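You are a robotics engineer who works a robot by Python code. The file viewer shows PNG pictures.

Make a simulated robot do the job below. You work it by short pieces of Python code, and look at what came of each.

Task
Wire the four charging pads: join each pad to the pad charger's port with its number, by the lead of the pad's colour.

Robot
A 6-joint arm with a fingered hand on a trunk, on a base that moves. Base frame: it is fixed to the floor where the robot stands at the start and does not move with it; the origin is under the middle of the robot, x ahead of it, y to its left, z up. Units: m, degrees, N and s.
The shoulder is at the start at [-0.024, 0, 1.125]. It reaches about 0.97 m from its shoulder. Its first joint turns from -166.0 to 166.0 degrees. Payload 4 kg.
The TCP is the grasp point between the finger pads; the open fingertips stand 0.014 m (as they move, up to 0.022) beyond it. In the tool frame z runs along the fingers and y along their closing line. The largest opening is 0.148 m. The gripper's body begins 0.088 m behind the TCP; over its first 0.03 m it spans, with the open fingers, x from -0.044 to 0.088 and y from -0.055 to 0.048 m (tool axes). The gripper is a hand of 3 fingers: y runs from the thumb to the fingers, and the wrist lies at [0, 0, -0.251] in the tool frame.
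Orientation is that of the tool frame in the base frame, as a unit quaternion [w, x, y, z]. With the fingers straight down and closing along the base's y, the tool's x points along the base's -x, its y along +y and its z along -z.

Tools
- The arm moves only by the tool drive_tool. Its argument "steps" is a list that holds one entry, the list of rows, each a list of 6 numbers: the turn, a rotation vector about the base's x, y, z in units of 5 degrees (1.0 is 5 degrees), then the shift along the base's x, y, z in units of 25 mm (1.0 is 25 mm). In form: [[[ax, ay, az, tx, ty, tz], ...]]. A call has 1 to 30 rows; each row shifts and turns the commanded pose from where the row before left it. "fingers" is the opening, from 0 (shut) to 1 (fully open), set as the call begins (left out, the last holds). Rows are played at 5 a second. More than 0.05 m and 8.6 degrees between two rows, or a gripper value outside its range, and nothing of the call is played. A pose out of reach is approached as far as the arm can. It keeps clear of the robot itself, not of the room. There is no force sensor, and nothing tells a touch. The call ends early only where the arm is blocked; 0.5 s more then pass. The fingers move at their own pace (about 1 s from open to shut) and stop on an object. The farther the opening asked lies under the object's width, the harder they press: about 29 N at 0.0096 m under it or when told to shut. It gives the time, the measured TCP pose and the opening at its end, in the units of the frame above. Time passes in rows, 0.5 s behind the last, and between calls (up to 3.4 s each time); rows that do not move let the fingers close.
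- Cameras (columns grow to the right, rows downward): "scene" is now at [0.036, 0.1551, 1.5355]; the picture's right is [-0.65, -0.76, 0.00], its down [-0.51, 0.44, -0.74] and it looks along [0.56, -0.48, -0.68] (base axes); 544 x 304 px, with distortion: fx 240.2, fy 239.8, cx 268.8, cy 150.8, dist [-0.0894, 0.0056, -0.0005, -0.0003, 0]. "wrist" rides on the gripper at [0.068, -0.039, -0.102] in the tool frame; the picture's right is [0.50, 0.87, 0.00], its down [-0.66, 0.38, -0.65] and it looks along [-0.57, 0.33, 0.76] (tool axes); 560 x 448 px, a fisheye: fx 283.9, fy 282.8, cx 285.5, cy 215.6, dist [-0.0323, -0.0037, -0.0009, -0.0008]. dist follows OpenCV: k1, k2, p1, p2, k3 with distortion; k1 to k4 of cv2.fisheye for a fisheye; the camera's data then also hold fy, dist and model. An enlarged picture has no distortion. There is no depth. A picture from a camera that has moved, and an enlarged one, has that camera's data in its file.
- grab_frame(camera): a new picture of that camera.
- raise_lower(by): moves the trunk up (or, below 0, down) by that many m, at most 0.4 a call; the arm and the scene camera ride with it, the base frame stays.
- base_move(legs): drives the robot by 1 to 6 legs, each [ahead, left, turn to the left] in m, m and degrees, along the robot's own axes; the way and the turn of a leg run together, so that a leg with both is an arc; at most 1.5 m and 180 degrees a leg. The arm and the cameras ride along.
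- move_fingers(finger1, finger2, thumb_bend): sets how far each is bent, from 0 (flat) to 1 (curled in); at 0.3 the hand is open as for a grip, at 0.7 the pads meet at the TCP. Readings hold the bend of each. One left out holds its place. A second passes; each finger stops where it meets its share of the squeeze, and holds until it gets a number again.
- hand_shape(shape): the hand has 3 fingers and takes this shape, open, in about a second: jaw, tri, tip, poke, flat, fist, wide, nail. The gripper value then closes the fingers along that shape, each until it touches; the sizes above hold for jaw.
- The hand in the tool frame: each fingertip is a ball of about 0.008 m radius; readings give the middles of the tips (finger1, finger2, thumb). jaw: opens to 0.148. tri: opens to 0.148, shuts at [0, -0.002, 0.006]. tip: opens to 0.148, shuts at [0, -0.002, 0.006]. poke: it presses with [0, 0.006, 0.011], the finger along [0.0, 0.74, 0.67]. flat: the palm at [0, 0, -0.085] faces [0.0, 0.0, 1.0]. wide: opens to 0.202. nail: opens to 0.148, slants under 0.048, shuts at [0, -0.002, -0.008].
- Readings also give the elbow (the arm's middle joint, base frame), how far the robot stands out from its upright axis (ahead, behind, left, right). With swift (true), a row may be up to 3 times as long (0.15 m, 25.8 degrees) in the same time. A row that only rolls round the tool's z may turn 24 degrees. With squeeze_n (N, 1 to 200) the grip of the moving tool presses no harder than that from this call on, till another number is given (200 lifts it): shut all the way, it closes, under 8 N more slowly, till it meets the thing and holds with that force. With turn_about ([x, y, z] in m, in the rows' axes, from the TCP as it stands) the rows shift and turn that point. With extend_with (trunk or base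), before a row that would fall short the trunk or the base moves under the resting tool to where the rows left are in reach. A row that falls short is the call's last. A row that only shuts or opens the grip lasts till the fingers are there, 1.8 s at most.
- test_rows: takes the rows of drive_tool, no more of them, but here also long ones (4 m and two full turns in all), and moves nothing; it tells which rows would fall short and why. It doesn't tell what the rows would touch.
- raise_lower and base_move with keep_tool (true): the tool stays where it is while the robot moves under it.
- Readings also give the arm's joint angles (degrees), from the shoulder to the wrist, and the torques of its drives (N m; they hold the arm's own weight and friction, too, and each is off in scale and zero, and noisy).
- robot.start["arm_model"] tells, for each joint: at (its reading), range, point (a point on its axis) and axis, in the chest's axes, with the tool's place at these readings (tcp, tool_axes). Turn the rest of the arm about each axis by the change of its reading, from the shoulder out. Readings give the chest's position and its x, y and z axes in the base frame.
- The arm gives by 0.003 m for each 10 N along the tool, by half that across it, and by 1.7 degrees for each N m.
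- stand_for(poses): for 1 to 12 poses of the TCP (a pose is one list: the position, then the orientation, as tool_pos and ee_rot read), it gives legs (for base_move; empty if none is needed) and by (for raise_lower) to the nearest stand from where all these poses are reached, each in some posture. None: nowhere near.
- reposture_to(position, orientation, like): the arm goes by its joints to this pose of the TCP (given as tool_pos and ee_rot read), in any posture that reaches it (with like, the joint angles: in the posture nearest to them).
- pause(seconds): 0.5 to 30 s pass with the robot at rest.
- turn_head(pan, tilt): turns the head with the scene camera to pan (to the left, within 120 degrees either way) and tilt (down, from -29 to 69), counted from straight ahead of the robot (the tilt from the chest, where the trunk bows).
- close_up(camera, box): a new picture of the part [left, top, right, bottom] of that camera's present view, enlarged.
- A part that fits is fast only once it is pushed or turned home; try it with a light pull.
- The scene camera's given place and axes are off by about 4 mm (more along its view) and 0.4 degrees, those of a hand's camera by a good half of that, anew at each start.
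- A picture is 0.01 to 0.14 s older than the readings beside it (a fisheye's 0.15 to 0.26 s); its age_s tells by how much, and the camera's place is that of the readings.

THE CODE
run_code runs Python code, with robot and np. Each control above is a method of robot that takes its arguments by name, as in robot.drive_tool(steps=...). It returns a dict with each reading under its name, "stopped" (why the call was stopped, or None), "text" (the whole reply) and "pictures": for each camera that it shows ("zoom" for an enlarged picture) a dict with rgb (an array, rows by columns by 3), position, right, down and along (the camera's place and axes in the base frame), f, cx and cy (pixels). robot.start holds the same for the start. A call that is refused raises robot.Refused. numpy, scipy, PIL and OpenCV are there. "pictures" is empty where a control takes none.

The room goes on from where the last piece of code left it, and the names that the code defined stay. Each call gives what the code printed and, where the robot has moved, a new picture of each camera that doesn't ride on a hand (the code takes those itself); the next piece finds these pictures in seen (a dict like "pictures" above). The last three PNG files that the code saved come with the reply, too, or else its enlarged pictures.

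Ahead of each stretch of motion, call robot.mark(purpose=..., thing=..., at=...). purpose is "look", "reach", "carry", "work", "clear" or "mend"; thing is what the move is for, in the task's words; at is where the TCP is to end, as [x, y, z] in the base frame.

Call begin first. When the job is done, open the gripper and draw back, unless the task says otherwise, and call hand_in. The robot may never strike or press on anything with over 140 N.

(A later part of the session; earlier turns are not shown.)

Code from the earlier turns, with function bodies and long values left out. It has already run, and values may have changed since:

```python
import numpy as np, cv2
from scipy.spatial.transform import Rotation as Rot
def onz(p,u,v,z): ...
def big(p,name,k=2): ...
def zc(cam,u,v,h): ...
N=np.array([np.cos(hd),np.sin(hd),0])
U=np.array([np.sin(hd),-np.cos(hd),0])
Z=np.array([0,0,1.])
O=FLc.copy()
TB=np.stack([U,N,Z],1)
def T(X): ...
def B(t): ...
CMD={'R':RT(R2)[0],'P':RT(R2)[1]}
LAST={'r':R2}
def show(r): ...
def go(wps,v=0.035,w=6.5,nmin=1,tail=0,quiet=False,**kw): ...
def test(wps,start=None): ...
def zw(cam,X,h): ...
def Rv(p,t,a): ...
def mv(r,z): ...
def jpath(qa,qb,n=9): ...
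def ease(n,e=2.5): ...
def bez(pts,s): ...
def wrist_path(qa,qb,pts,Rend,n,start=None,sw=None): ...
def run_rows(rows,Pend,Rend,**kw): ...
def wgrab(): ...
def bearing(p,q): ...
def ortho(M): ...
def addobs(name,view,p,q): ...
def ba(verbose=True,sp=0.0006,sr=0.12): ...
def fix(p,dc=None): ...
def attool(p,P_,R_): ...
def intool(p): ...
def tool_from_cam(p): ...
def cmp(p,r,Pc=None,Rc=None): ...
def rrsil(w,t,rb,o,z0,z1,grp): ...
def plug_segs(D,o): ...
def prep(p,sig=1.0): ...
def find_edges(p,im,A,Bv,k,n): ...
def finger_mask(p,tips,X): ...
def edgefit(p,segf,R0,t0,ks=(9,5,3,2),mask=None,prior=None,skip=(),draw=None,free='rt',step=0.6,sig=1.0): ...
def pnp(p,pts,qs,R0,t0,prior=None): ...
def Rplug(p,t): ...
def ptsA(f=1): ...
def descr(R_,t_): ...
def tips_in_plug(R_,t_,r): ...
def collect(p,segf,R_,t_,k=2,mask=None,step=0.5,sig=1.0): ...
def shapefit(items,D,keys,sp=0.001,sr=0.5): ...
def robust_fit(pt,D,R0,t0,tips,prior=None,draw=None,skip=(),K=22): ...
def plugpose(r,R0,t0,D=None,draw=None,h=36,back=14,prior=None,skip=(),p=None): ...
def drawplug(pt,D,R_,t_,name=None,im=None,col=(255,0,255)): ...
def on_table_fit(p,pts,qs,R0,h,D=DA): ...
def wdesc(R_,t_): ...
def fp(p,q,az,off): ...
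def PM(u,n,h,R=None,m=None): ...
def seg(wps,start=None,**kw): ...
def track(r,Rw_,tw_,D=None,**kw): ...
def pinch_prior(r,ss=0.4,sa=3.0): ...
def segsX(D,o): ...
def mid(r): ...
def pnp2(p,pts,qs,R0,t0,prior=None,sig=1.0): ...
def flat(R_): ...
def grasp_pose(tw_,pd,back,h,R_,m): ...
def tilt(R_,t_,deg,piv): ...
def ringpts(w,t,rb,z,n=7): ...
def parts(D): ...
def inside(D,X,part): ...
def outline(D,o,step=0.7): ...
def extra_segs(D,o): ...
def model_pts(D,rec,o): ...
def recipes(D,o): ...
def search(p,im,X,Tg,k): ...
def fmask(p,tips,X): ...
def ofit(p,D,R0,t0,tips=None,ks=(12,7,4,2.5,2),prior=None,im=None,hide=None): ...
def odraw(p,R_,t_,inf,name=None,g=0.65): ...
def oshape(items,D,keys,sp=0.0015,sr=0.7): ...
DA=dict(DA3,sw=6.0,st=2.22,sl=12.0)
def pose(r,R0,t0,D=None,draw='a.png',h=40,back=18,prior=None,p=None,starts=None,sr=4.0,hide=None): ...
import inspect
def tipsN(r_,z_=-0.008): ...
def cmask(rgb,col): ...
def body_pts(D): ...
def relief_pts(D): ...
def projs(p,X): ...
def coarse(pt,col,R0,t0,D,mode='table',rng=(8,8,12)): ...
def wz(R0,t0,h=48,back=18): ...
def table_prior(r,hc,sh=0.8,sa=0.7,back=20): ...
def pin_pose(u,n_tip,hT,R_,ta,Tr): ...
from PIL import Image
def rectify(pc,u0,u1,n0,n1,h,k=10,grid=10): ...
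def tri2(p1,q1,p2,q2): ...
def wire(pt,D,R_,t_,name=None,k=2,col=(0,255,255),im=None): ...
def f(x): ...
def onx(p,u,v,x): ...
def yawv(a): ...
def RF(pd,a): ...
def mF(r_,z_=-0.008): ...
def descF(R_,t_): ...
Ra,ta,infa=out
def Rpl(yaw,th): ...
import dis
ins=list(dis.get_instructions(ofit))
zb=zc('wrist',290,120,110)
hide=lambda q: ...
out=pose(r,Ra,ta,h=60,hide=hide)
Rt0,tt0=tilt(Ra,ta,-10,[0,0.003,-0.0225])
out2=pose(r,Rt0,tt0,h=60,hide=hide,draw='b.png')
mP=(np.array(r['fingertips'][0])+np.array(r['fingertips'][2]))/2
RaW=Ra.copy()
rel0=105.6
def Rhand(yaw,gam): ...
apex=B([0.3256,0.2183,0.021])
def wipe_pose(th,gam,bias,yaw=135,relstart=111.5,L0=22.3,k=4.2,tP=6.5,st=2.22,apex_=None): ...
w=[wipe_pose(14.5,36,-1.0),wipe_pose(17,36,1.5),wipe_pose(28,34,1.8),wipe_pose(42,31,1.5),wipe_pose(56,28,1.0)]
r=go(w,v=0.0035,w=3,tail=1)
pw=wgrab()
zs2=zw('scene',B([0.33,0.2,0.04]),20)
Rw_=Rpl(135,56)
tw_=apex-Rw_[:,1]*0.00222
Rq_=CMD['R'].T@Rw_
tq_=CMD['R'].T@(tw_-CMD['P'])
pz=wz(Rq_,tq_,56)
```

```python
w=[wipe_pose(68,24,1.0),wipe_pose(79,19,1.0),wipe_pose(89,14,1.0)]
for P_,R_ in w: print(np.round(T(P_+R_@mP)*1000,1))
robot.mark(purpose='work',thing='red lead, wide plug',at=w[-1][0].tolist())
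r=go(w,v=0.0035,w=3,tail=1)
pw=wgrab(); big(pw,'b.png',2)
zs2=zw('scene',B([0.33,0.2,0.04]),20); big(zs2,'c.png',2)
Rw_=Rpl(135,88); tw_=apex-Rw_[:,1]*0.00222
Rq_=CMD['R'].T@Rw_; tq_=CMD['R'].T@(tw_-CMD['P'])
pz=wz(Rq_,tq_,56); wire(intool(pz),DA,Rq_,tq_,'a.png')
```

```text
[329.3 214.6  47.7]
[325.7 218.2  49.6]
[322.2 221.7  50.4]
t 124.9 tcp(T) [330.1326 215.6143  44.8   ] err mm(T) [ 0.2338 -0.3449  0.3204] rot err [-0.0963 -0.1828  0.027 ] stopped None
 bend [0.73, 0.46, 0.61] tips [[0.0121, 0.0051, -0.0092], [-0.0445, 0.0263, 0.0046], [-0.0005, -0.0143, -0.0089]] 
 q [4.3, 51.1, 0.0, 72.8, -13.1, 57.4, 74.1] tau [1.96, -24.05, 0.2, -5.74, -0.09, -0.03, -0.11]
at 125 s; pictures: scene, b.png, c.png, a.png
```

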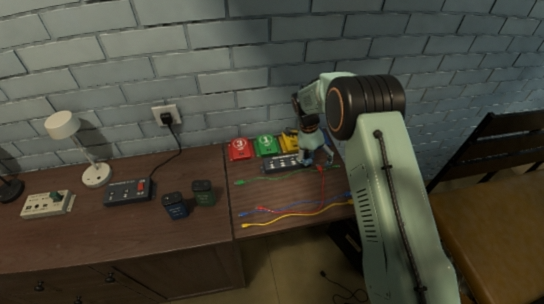

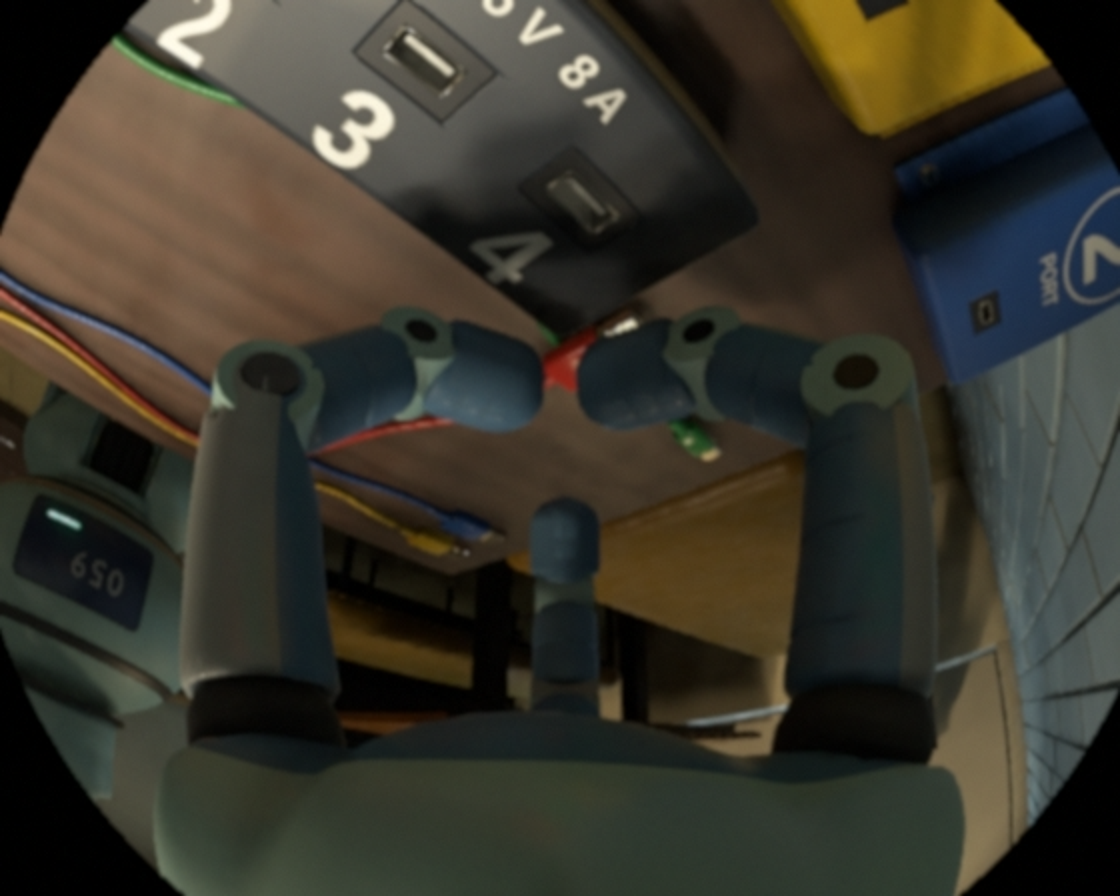

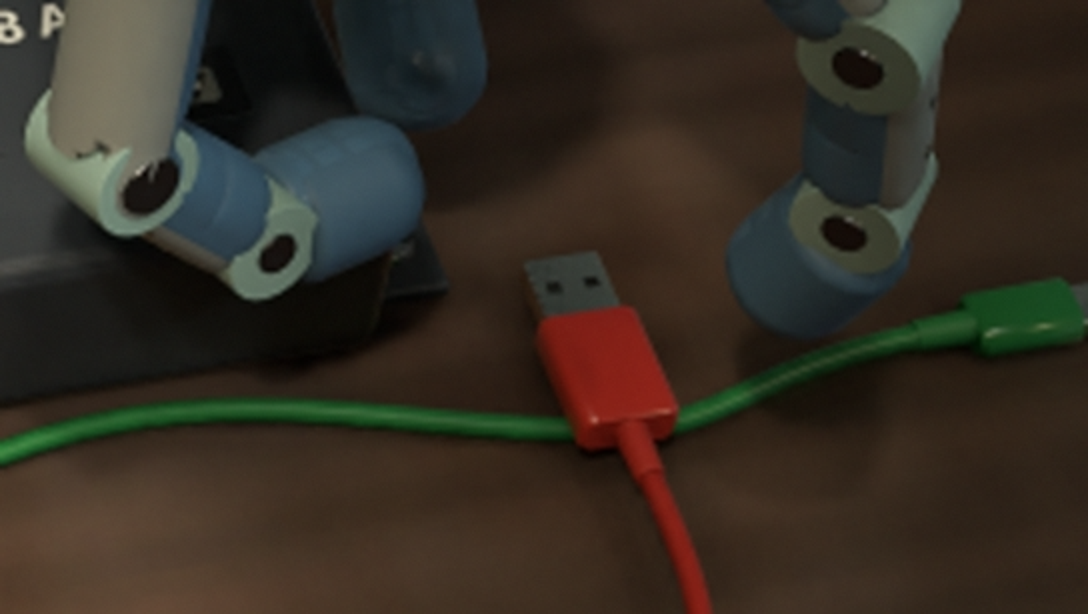

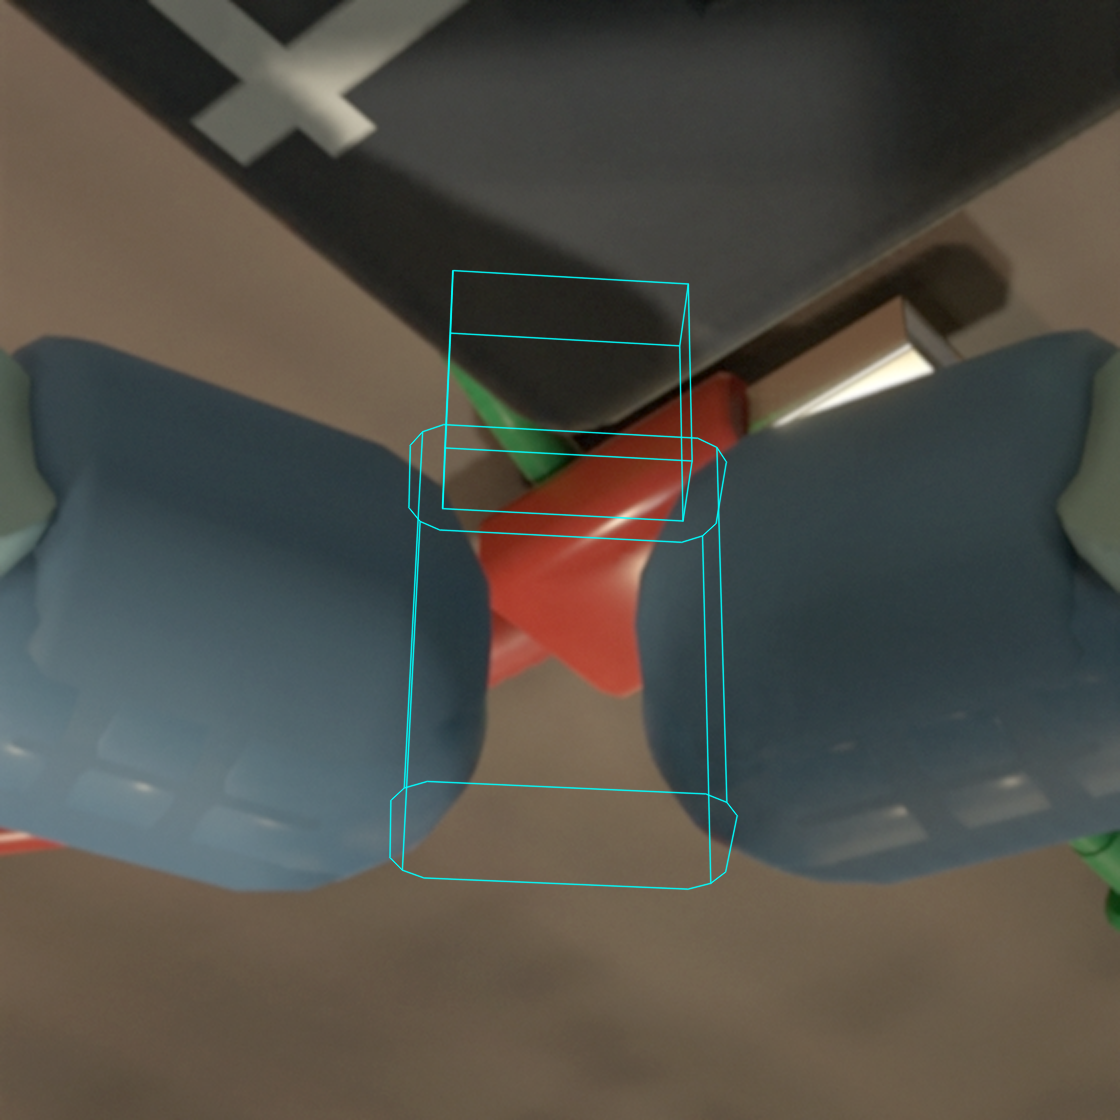

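```python
pwc=attool(intool(pw),CMD['P'],CMD['R'])
a=onz(pwc,632/2,322/2,O[2]+0.005); b=onz(pwc,558/2,380/2,O[2]+0.010)
print(T(a),T(b))
pd=(a-b)*[1,1,0]; pd/=np.linalg.norm(pd); print(pd@TB)
yw_=np.degrees(np.arctan2(pd@N,pd@U))
Rw_=Rpl(yw_,7); tw_=a-Z*0.003
R0=CMD['R'].T@Rw_; t0=CMD['R'].T@(tw_-CMD['P'])
pz=wz(R0,t0,45)
Rc_,tc_=coarse(intool(pz),'red',R0,t0,DA,mode='free',rng=(4,5,12,5,1))
out=pose(r,Rc_,tc_,h=40)
print(wdesc(CMD['R']@out[0],CMD['P']+CMD['R']@out[1]))
zs2=zw('scene',B([0.26,0.14,0.0]),75); big(zs2,'c.png',2)
Image.fromarray(rectify(zs2,20,470,0,300,4.0,k=4,grid=50)).save('b.png')
```

```text
[0.3545 0.22   0.005 ] [0.3559 0.1899 0.01  ]
[-0.0476  0.9989  0.    ]
coarse [-4.5 -1.8  1.1 -9.  -3.1] -809
tip [ 15.92 -14.06  39.27] slant 103.54 lean -12.18 roll -11.33 score 35/50 sd [1.49 1.33 3.54] [3.3 2.  1.3]
 tips in plug [[24.0, 43.5, 13.8], [-13.2, 46.4, -35.7], [39.1, 45.1, -3.6]]
tip [355.35 220.94   8.14] axis [-0.059  0.996  0.067] (yaw 93.4) top [-0.033 -0.069  0.997]
at 125 s; pictures: a.png, c.png, b.png
```

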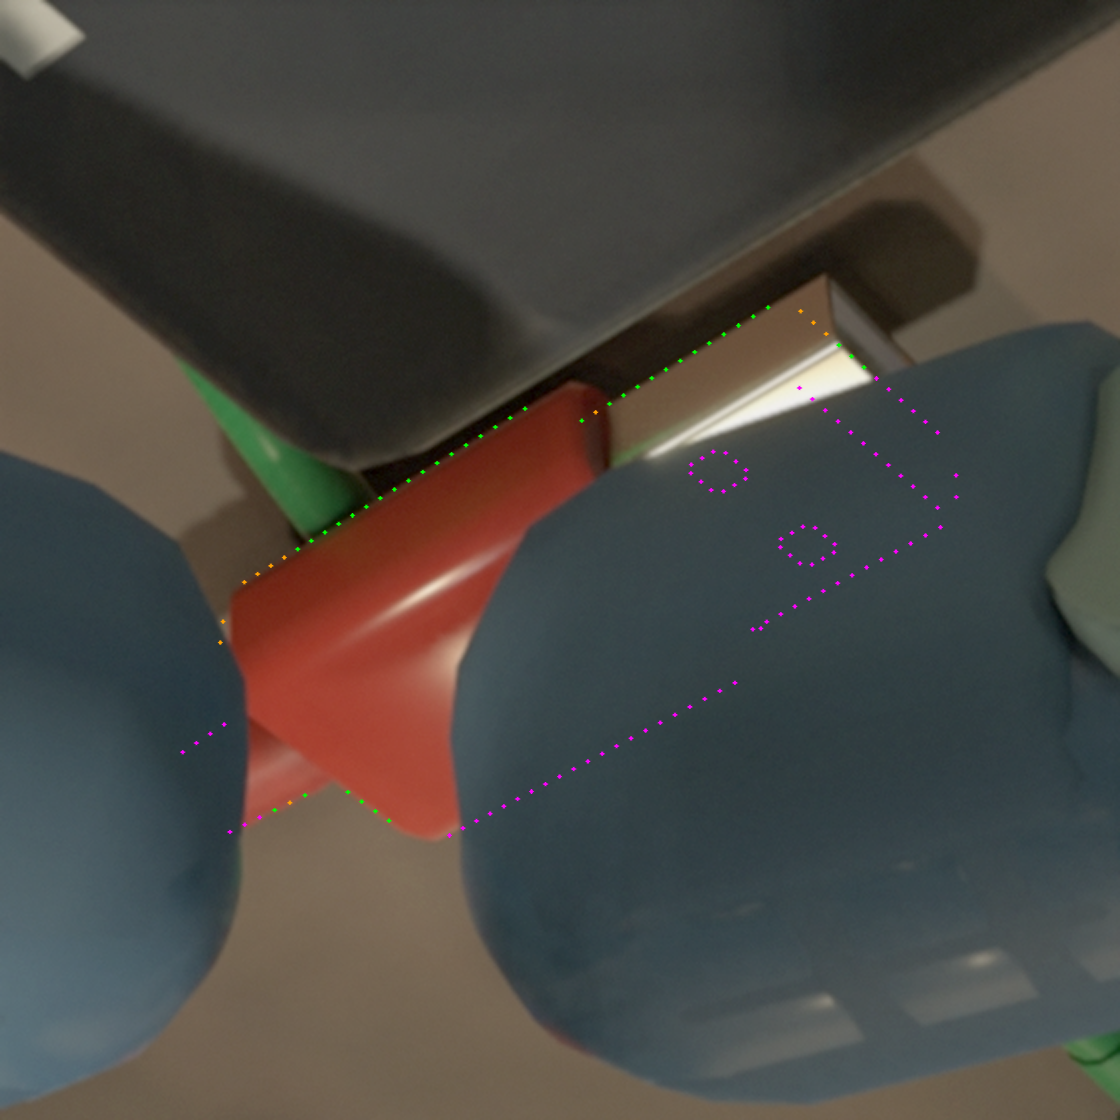

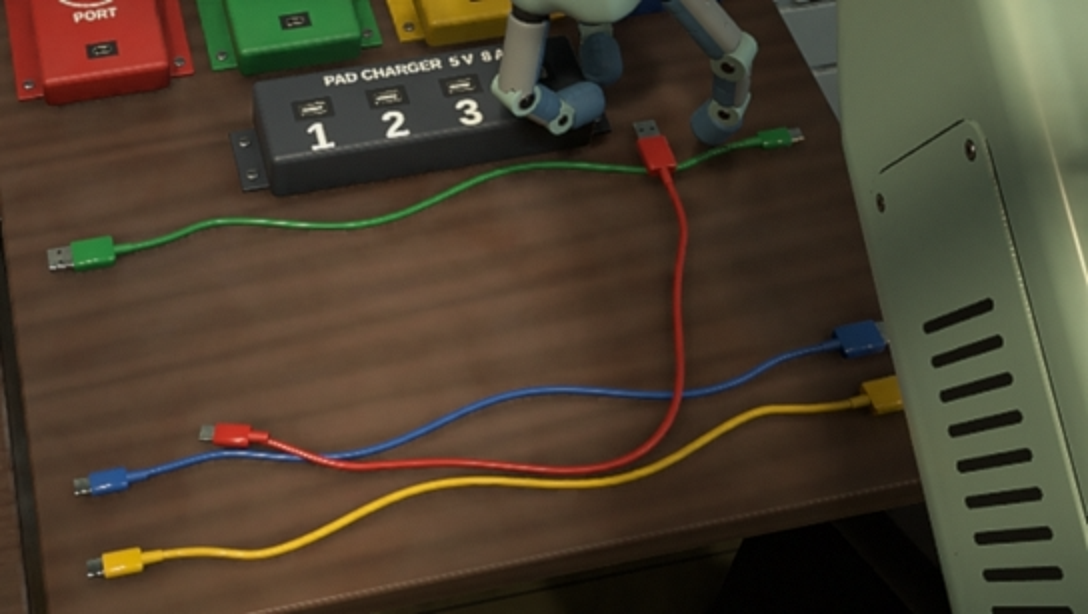

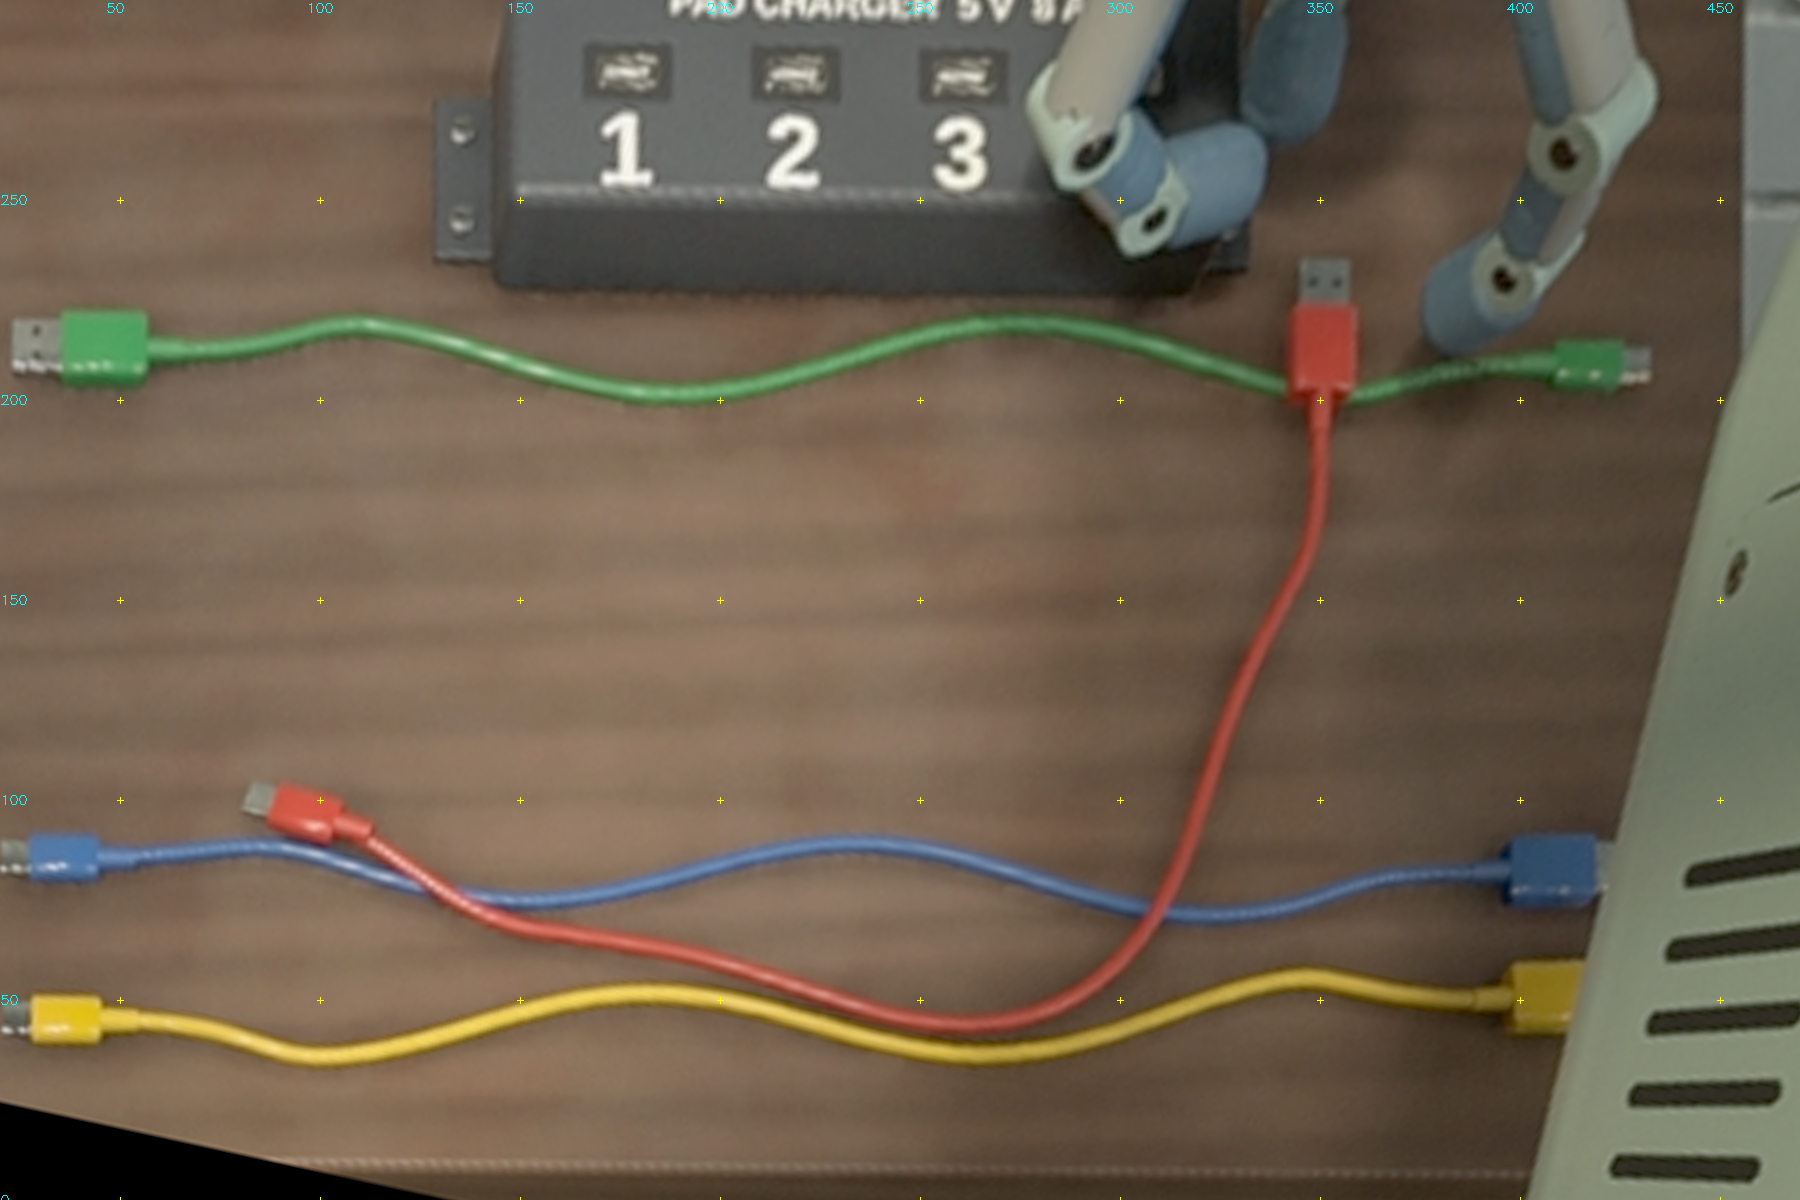

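```python
def hand_spheres(r3=(21,21,21)):
    S=[]
    for ang,r_ in zip((30,150,270),r3):
        e=np.array([np.cos(np.radians(ang)),np.sin(np.radians(ang)),0]); z=np.array([0,0,1.])
        a=e*r_-8*z; b=e*(r_+20.6)-17.2*z; c=e*(r_+38)-45*z; d=e*42-100*z
        for s in np.linspace(0,1,5): S.append((a+(b-a)*s,8.6))
        S.append((b,11.3))
        for s in np.linspace(0,1,6): S.append((b+(c-b)*s,9.3))
        S.append((c,13))
        for s in np.linspace(0,1,6): S.append((c+(d-c)*s,11))
    e=np.array([0.866,-0.5,0]); w_=np.array([0.5,0.866,0])
    for rr in (55,70,85):
        for ww in (-8,8): S.append((e*rr+w_*ww+np.array([0,0,-103.]),15))
    return np.array([s[0] for s in S]),np.array([s[1] for s in S])
BOX={'charger':([153.5,217,0],[326.5,269,34.5],3),'pad3':([42,297,0],[116,385,22.6],3),'pad1':([149,297,0],[224,385,22.6],3),'pad4':([258,297,0],[332,385,22.6],3),'pad2':([366,297,0],[440,385,22.6],3),'wall':([-1000,410,-100],[2000,600,2000],0)}
def clear(P_,R_,r3=(21,21,21),boxes=None):
    X,rad=hand_spheres(r3); Xw=((P_-O)*1000+X@R_.T)@TB if TB.shape==(3,3) else None
    res={}
    for k,(lo,hi,rr) in (boxes or BOX).items():
        lo=np.array(lo,float)+rr; hi=np.array(hi,float)-rr; lo[2]-=rr
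        d=np.linalg.norm(np.maximum(0,np.maximum(lo-Xw,Xw-hi)),axis=1)-rr-rad
        if d.min()<15: res[k]=(round(float(d.min()),1),int(d.argmin()))
    res['table']=round(float((Xw[:,2]-rad).min()),1)
    return res
print(TB@[1,0,0],U)
tipw=B([0.3585,0.2235,0.002])
for yw_ in (94,100,106):
    for gam in (10,17):
        for p_ in (20,24):
            R_=RF(yawv(yw_),90+gam); M=tipw-yawv(89)*p_/1000; M[2]=O[2]+0.0098
            print(yw_,gam,p_,clear(M-R_@mF(0.0175),R_,(20,20,20)))
```

```text
[-0.2924 -0.9563  0.    ] [-0.2924 -0.9563  0.    ]
94 10 20 {'charger': (-11.4, 47), 'table': 1.0}
94 10 24 {'charger': (-9.5, 47), 'table': 1.0}
94 17 20 {'charger': (-12.3, 46), 'table': 0.8}
94 17 24 {'charger': (-12.3, 47), 'table': 0.8}
100 10 20 {'charger': (-8.7, 47), 'table': 1.0}
100 10 24 {'charger': (-4.8, 47), 'table': 1.0}
100 17 20 {'charger': (-11.4, 47), 'table': 0.8}
100 17 24 {'charger': (-8.6, 48), 'table': 0.8}
106 10 20 {'charger': (-3.8, 47), 'table': 1.0}
106 10 24 {'charger': (-1.6, 50), 'table': 1.0}
106 17 20 {'charger': (-8.1, 50), 'table': 0.8}
106 17 24 {'charger': (-6.6, 50), 'table': 0.8}
at 125 s; pictures: none, as the robot has not moved
```

```python
pd=yawv(89); Rg=Rv(pd,Z,67.0)
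mT=mv(0.0185,-0.008)
M=tipw-pd*0.023; M[2]=O[2]+0.0090
Pg=M-Rg@mT; Pg0=Pg+Z*0.011
print(clear(Pg,Rg))
Rm_=Rot.from_rotvec(0.5*Rot.from_matrix(Rg@CMD['R'].T).as_rotvec()).as_matrix()@CMD['R']
Pm=(CMD['P']+Pg0)/2+Z*0.012+U*0.004
print(clear(Pm,Rm_))
test([(Pm,Rm_),(Pg0,Rg)])
robot.mark(purpose='mend',thing='red lead, wide plug',at=Pg0.tolist())
r=go([(Pm,Rm_),(Pg0,Rg)],v=0.008,w=5,tail=2,fingers=0.18,squeeze_n=8)
pw=wgrab(); big(pw,'b.png',2)
Rw_=Rpl(89,9); tw_=tipw
R0=Rg.T@Rw_; t0=Rg.T@(tw_-Pg0)
pz=wz(R0,t0,60)
Rc_,tc_=coarse(intool(pz),'red',R0,t0,DA,rng=(6,6,8))
out=pose(r,Rc_,tc_,h=48)
print(wdesc(CMD['R']@out[0],CMD['P']+CMD['R']@out[1]))
```

```text
{'charger': (14.5, 38), 'table': -0.1}
{'charger': (10.7, 38), 'table': 38.4}
every row is in reach
fingertips at the last pose, as now bent (base frame): [[0.68, -0.495, 0.83], [0.636, -0.53, 0.803], [0.666, -0.479, 0.822]]
t 127.3 tcp(T) [359.5758 210.29    17.7   ] err mm(T) [ 1.274  -1.8523  1.4498] rot err [ 0.0258 -0.0208 -0.4084] stopped None
 bend [0.68, 0.68, 0.56] tips [[0.0176, 0.0111, -0.0081], [-0.0191, 0.0104, -0.008], [-0.0004, -0.0205, -0.0079]] 
 q [14.0, 42.1, 0.0, 104.3, 62.2, 7.7, -13.0] tau [1.97, -20.61, 0.32, -4.26, 0.11, -0.24, -0.07]
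coarse [ 1.8 -2.1 -2.4  2.9  0.8] -1343
tip [-2.04 -5.16 13.34] slant 64.58 lean 0.15 roll -0.19 score 122/140 sd [0.17 0.08 0.25] [0.6 0.6 0.4]
 tips in plug [[-2.8, 26.1, 4.9], [-20.6, 12.3, -24.0], [15.5, 12.4, -23.4]]
tip [356.43 222.14   5.99] axis [ 0.02   0.999 -0.042] (yaw 88.8) top [0.004 0.042 0.999]
at 127 s; pictures: scene, b.png, a.png
```

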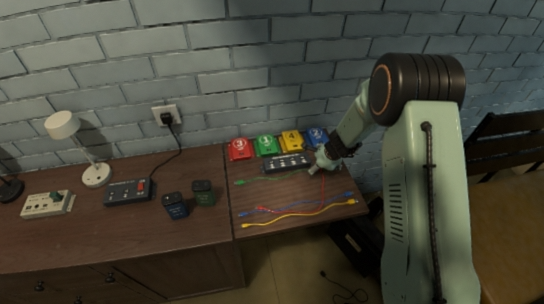

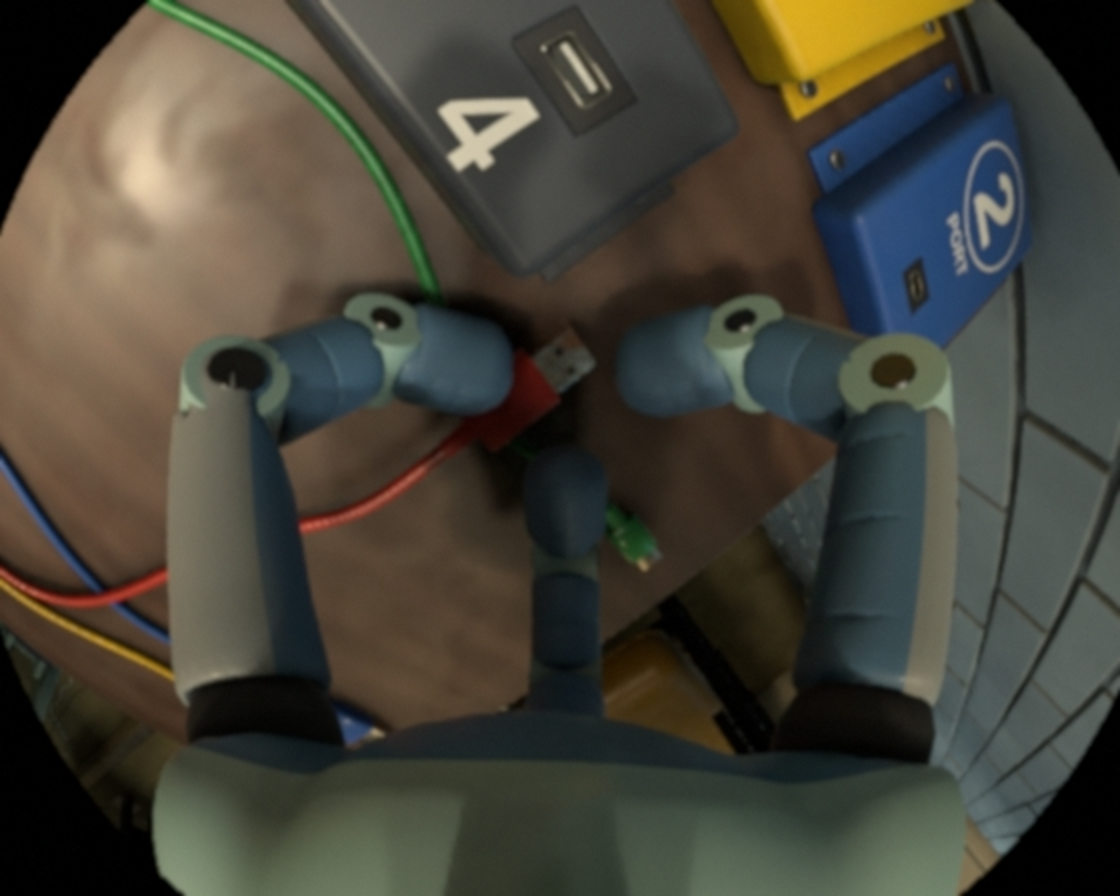

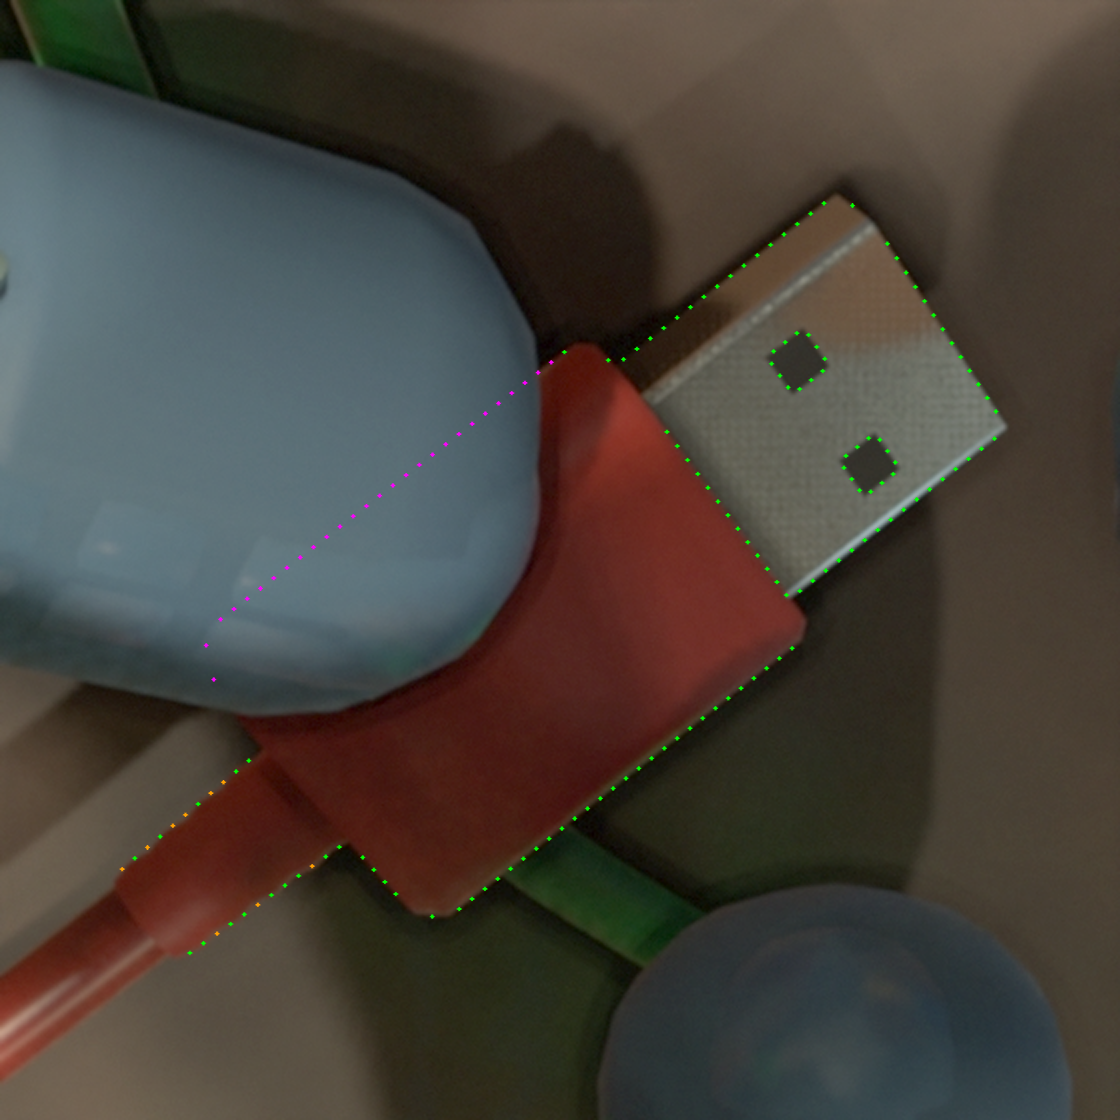

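```python
Ra,ta,infa=out
Rw_=CMD['R']@Ra; tw_=CMD['P']+CMD['R']@ta
zc_=attool(intool(wz(Ra,ta,48)),CMD['P'],CMD['R'])
pzc=attool(intool(wz(R0,t0,48)),CMD['P'],CMD['R'])
pwc=attool(intool(pw),CMD['P'],CMD['R'])
for q in [(412,235),(425,275),(432,297),(522,450),(612,515)]:
    X=onz(pwc,q[0]/2,q[1]/2,O[2]+0.0013); print(q,np.round(T(X)*1000,1),np.round(Rw_.T@(X-tw_)*1000,1))
```

```text
(412, 235) [311.7 206.6   1.3] [ 44.4  -5.5 -16.2]
(425, 275) [320.8 203.3   1.3] [ 35.2  -5.6 -19.3]
(432, 297) [325.9 201.4   1.3] [ 30.1  -5.7 -21.1]
(522, 450) [373.2 193.9   1.3] [-17.4  -5.8 -27.6]
(612, 515) [411.8 201.    1.3] [-55.8  -5.3 -19.8]
at 127 s; pictures: 513_zoom.png, 515_zoom.png
```

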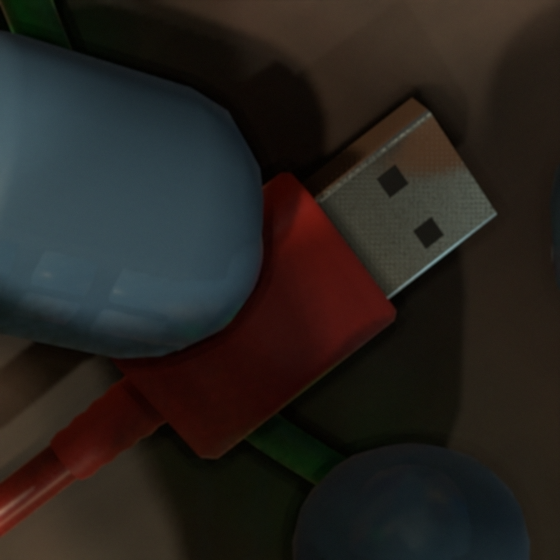

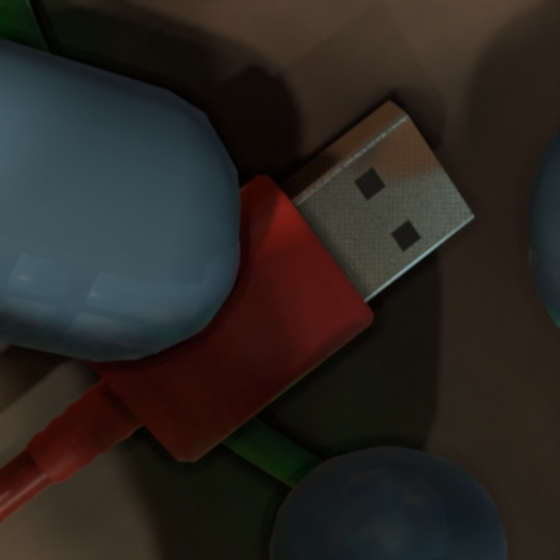

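```python
pd=Rw_[:,2]*[1,1,0]; pd/=np.linalg.norm(pd); sd_=np.cross(Z,pd)
Pg=CMD['P']+sd_*0.0025-pd*0.0054-Z*0.0078
Pm=CMD['P']+sd_*0.0024-pd*0.0045-Z*0.002
robot.mark(purpose='reach',thing='red lead, wide plug',at=Pg.tolist())
r=go([(Pm,Rg),(Pg,Rg)],v=0.003,tail=1)
out=pose(r,Ra,Rg.T@(tw_-Pg),h=48,draw='b.png')
print(wdesc(CMD['R']@out[0],CMD['P']+CMD['R']@out[1]))
```

```text
t 128.8 tcp(T) [357.9506 206.0286   7.7   ] err mm(T) [ 2.2569 -0.7649 -0.7502] rot err [-0.0209  0.0599 -0.2759] stopped None
 bend [0.68, 0.68, 0.56] tips [[0.0176, 0.0111, -0.0081], [-0.0182, 0.0111, -0.0076], [-0.0004, -0.0205, -0.0079]] 
 q [13.8, 42.8, 0.0, 105.1, 72.8, 7.0, -23.6] tau [2.01, -21.52, 0.5, -3.67, -0.02, -0.25, -0.06]
tip [  0.05 -13.05   8.09] slant 64.79 lean 0.10 roll -0.59 score 120/139 sd [0.17 0.09 0.25] [0.5 0.6 0.4]
 tips in plug [[-0.6, 18.0, 0.1], [-18.7, 4.5, -27.7], [17.6, 4.2, -28.2]]
tip [356.01 221.97   6.1 ] axis [ 0.019  0.999 -0.039] (yaw 88.9) top [0.011 0.038 0.999]
at 129 s; pictures: scene, b.png
```

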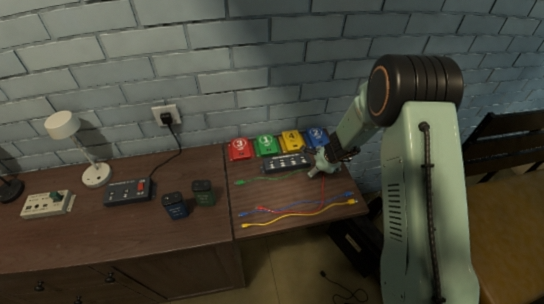

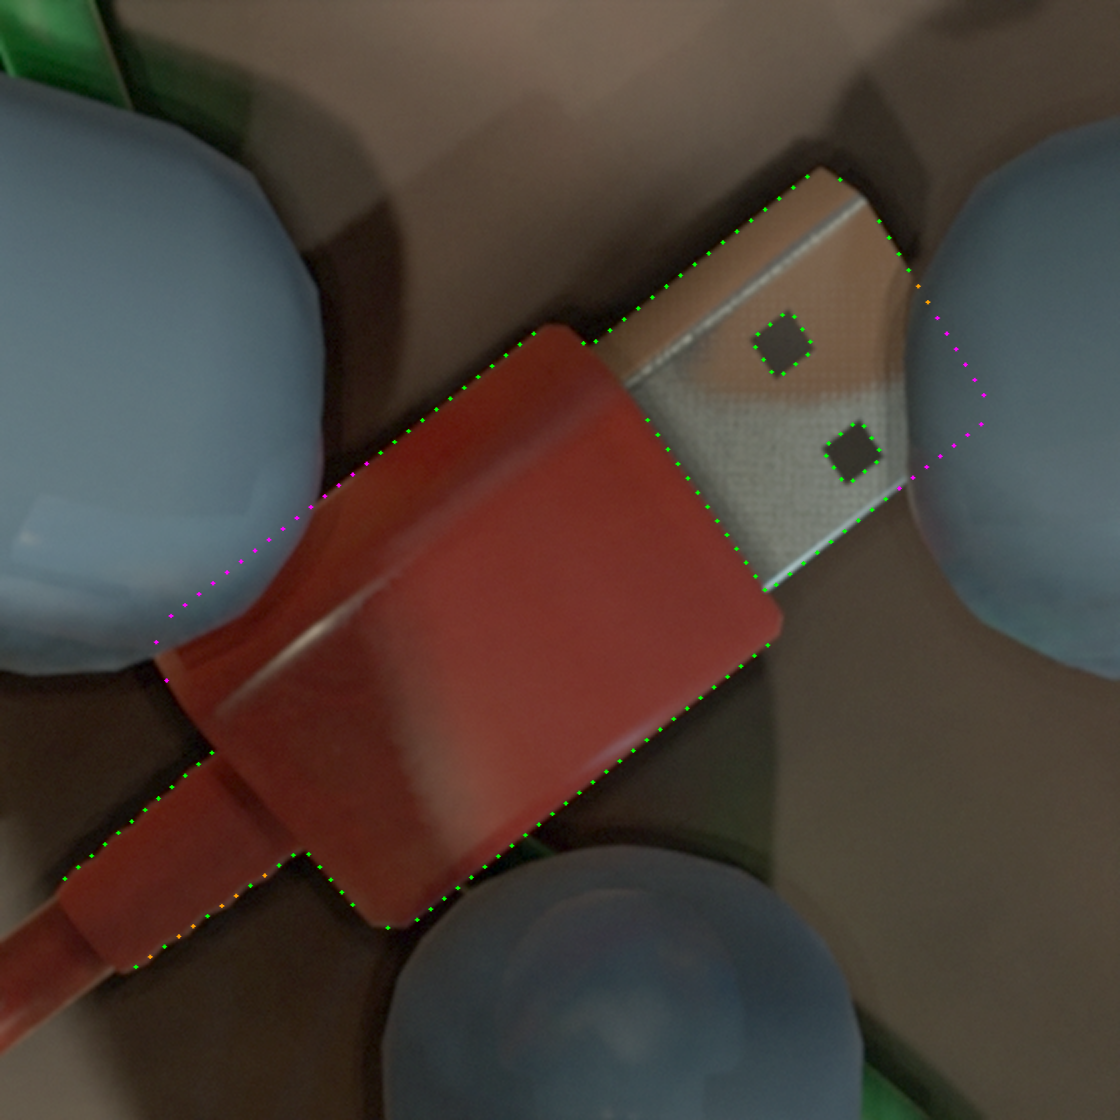

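```python
import inspect, types
fn=[k for k,v in globals().items() if isinstance(v,types.FunctionType)]
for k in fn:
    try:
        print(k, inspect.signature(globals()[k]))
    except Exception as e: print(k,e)
print(CMD)
print(LAST['r'].keys())
print(LAST['r']['text'])
pw=robot.grab_frame(camera='wrist')
print(pw.keys())
from PIL import Image
Image.fromarray(pw['pictures']['wrist']['rgb']).resize((1120,896),Image.LANCZOS).save('w.png')
ps=robot.grab_frame(camera='scene')
Image.fromarray(ps['pictures']['scene']['rgb']).resize((1088,608),Image.LANCZOS).save('s.png')
```

```text
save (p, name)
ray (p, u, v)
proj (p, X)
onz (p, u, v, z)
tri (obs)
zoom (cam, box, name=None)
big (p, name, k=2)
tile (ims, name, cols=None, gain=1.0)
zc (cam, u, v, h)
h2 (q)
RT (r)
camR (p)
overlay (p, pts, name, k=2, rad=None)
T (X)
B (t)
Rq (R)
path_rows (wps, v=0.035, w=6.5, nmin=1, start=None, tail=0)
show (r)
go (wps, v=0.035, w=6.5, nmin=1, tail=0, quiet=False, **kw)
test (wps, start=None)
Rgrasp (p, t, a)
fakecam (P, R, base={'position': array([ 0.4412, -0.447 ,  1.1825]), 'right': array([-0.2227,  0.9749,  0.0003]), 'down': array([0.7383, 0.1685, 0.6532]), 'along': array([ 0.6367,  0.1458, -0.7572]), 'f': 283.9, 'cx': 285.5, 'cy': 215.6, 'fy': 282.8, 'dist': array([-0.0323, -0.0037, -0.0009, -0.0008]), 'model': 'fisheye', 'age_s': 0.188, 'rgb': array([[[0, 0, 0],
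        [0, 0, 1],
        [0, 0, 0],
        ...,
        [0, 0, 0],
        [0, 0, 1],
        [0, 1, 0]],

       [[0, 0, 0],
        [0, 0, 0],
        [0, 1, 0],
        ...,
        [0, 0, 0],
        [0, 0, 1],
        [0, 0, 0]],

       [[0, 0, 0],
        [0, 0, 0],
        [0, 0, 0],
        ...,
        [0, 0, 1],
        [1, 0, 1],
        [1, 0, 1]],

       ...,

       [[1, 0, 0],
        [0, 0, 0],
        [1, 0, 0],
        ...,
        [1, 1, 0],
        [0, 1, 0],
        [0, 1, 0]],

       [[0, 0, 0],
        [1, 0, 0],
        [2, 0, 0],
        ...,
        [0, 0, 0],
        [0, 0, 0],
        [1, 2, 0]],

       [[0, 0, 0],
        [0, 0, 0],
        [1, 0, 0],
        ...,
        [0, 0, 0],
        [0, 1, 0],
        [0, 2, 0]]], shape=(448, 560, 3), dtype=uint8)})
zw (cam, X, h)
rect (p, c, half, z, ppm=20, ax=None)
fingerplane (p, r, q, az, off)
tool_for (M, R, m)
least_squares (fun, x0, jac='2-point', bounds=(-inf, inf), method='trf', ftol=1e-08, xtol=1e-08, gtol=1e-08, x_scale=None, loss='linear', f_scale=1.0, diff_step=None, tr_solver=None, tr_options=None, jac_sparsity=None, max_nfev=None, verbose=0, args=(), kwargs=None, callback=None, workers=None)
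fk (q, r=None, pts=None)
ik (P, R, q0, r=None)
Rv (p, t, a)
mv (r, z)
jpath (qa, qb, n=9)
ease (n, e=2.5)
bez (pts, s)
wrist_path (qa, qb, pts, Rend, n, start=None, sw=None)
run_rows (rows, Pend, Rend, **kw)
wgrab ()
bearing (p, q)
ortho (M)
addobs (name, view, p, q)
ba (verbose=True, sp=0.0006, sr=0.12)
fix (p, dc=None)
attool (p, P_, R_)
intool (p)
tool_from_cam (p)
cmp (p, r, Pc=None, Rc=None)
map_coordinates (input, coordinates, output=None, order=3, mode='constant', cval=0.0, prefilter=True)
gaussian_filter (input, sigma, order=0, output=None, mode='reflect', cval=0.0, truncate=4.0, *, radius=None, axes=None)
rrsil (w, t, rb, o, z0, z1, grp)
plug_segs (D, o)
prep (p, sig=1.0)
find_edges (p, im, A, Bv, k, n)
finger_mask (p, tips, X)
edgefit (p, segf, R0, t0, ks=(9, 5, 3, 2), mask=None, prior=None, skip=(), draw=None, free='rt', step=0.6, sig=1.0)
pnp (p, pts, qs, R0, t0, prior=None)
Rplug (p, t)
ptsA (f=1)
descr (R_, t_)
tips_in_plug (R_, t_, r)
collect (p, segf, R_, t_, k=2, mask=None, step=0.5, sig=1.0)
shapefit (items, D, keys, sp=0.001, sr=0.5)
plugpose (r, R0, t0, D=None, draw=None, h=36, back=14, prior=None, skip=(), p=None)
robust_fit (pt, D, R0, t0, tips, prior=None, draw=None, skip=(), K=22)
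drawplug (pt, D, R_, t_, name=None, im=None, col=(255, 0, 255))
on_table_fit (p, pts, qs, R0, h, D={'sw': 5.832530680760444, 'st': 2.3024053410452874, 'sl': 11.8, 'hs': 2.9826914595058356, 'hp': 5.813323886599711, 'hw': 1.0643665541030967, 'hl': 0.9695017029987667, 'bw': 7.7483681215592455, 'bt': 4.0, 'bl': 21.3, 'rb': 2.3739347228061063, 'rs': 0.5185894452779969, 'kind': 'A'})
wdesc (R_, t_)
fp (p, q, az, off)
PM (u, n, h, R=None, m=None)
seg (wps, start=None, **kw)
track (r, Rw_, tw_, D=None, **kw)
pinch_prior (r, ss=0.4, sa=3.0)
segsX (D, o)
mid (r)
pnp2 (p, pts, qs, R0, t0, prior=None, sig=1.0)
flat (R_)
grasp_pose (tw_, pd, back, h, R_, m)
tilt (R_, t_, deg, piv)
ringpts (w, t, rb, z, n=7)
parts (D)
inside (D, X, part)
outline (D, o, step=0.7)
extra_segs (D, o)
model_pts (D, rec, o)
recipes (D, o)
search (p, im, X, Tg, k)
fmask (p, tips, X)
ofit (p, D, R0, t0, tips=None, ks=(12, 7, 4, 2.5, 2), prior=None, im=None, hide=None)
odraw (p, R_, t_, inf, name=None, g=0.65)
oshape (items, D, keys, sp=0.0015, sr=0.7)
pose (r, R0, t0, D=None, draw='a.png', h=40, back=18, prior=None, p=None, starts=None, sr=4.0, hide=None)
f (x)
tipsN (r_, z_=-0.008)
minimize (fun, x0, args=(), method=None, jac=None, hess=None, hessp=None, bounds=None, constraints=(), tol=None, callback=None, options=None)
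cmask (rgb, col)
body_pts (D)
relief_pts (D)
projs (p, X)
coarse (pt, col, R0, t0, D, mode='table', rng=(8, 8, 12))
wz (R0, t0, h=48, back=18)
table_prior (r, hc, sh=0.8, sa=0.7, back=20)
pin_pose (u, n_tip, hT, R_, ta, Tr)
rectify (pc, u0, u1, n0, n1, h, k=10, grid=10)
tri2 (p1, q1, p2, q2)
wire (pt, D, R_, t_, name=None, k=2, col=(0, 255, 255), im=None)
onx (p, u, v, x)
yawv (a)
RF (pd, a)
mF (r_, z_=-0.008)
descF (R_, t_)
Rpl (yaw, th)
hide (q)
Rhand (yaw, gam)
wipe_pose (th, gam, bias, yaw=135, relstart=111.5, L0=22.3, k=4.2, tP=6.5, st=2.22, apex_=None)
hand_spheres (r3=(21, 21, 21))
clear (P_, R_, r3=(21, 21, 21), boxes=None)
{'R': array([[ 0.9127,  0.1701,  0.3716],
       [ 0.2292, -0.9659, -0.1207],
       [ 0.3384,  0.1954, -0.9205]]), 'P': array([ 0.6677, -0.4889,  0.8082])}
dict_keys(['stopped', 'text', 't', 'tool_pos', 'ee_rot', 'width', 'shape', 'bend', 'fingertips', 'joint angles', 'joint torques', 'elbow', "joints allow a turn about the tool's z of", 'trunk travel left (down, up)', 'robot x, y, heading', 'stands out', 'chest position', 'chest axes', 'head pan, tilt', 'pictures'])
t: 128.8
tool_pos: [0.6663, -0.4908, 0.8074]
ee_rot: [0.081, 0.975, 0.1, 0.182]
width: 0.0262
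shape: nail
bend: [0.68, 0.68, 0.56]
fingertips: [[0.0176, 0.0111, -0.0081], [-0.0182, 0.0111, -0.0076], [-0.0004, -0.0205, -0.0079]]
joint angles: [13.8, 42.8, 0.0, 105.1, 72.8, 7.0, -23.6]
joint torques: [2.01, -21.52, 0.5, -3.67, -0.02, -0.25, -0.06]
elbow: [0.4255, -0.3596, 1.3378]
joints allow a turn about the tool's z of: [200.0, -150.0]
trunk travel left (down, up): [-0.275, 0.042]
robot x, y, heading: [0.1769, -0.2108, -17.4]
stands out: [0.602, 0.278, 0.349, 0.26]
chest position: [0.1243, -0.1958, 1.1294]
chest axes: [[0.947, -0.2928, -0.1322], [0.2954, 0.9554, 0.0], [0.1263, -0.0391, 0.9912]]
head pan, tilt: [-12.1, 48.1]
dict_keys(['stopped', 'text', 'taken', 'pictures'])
at 129 s; pictures: w.png, s.png
```

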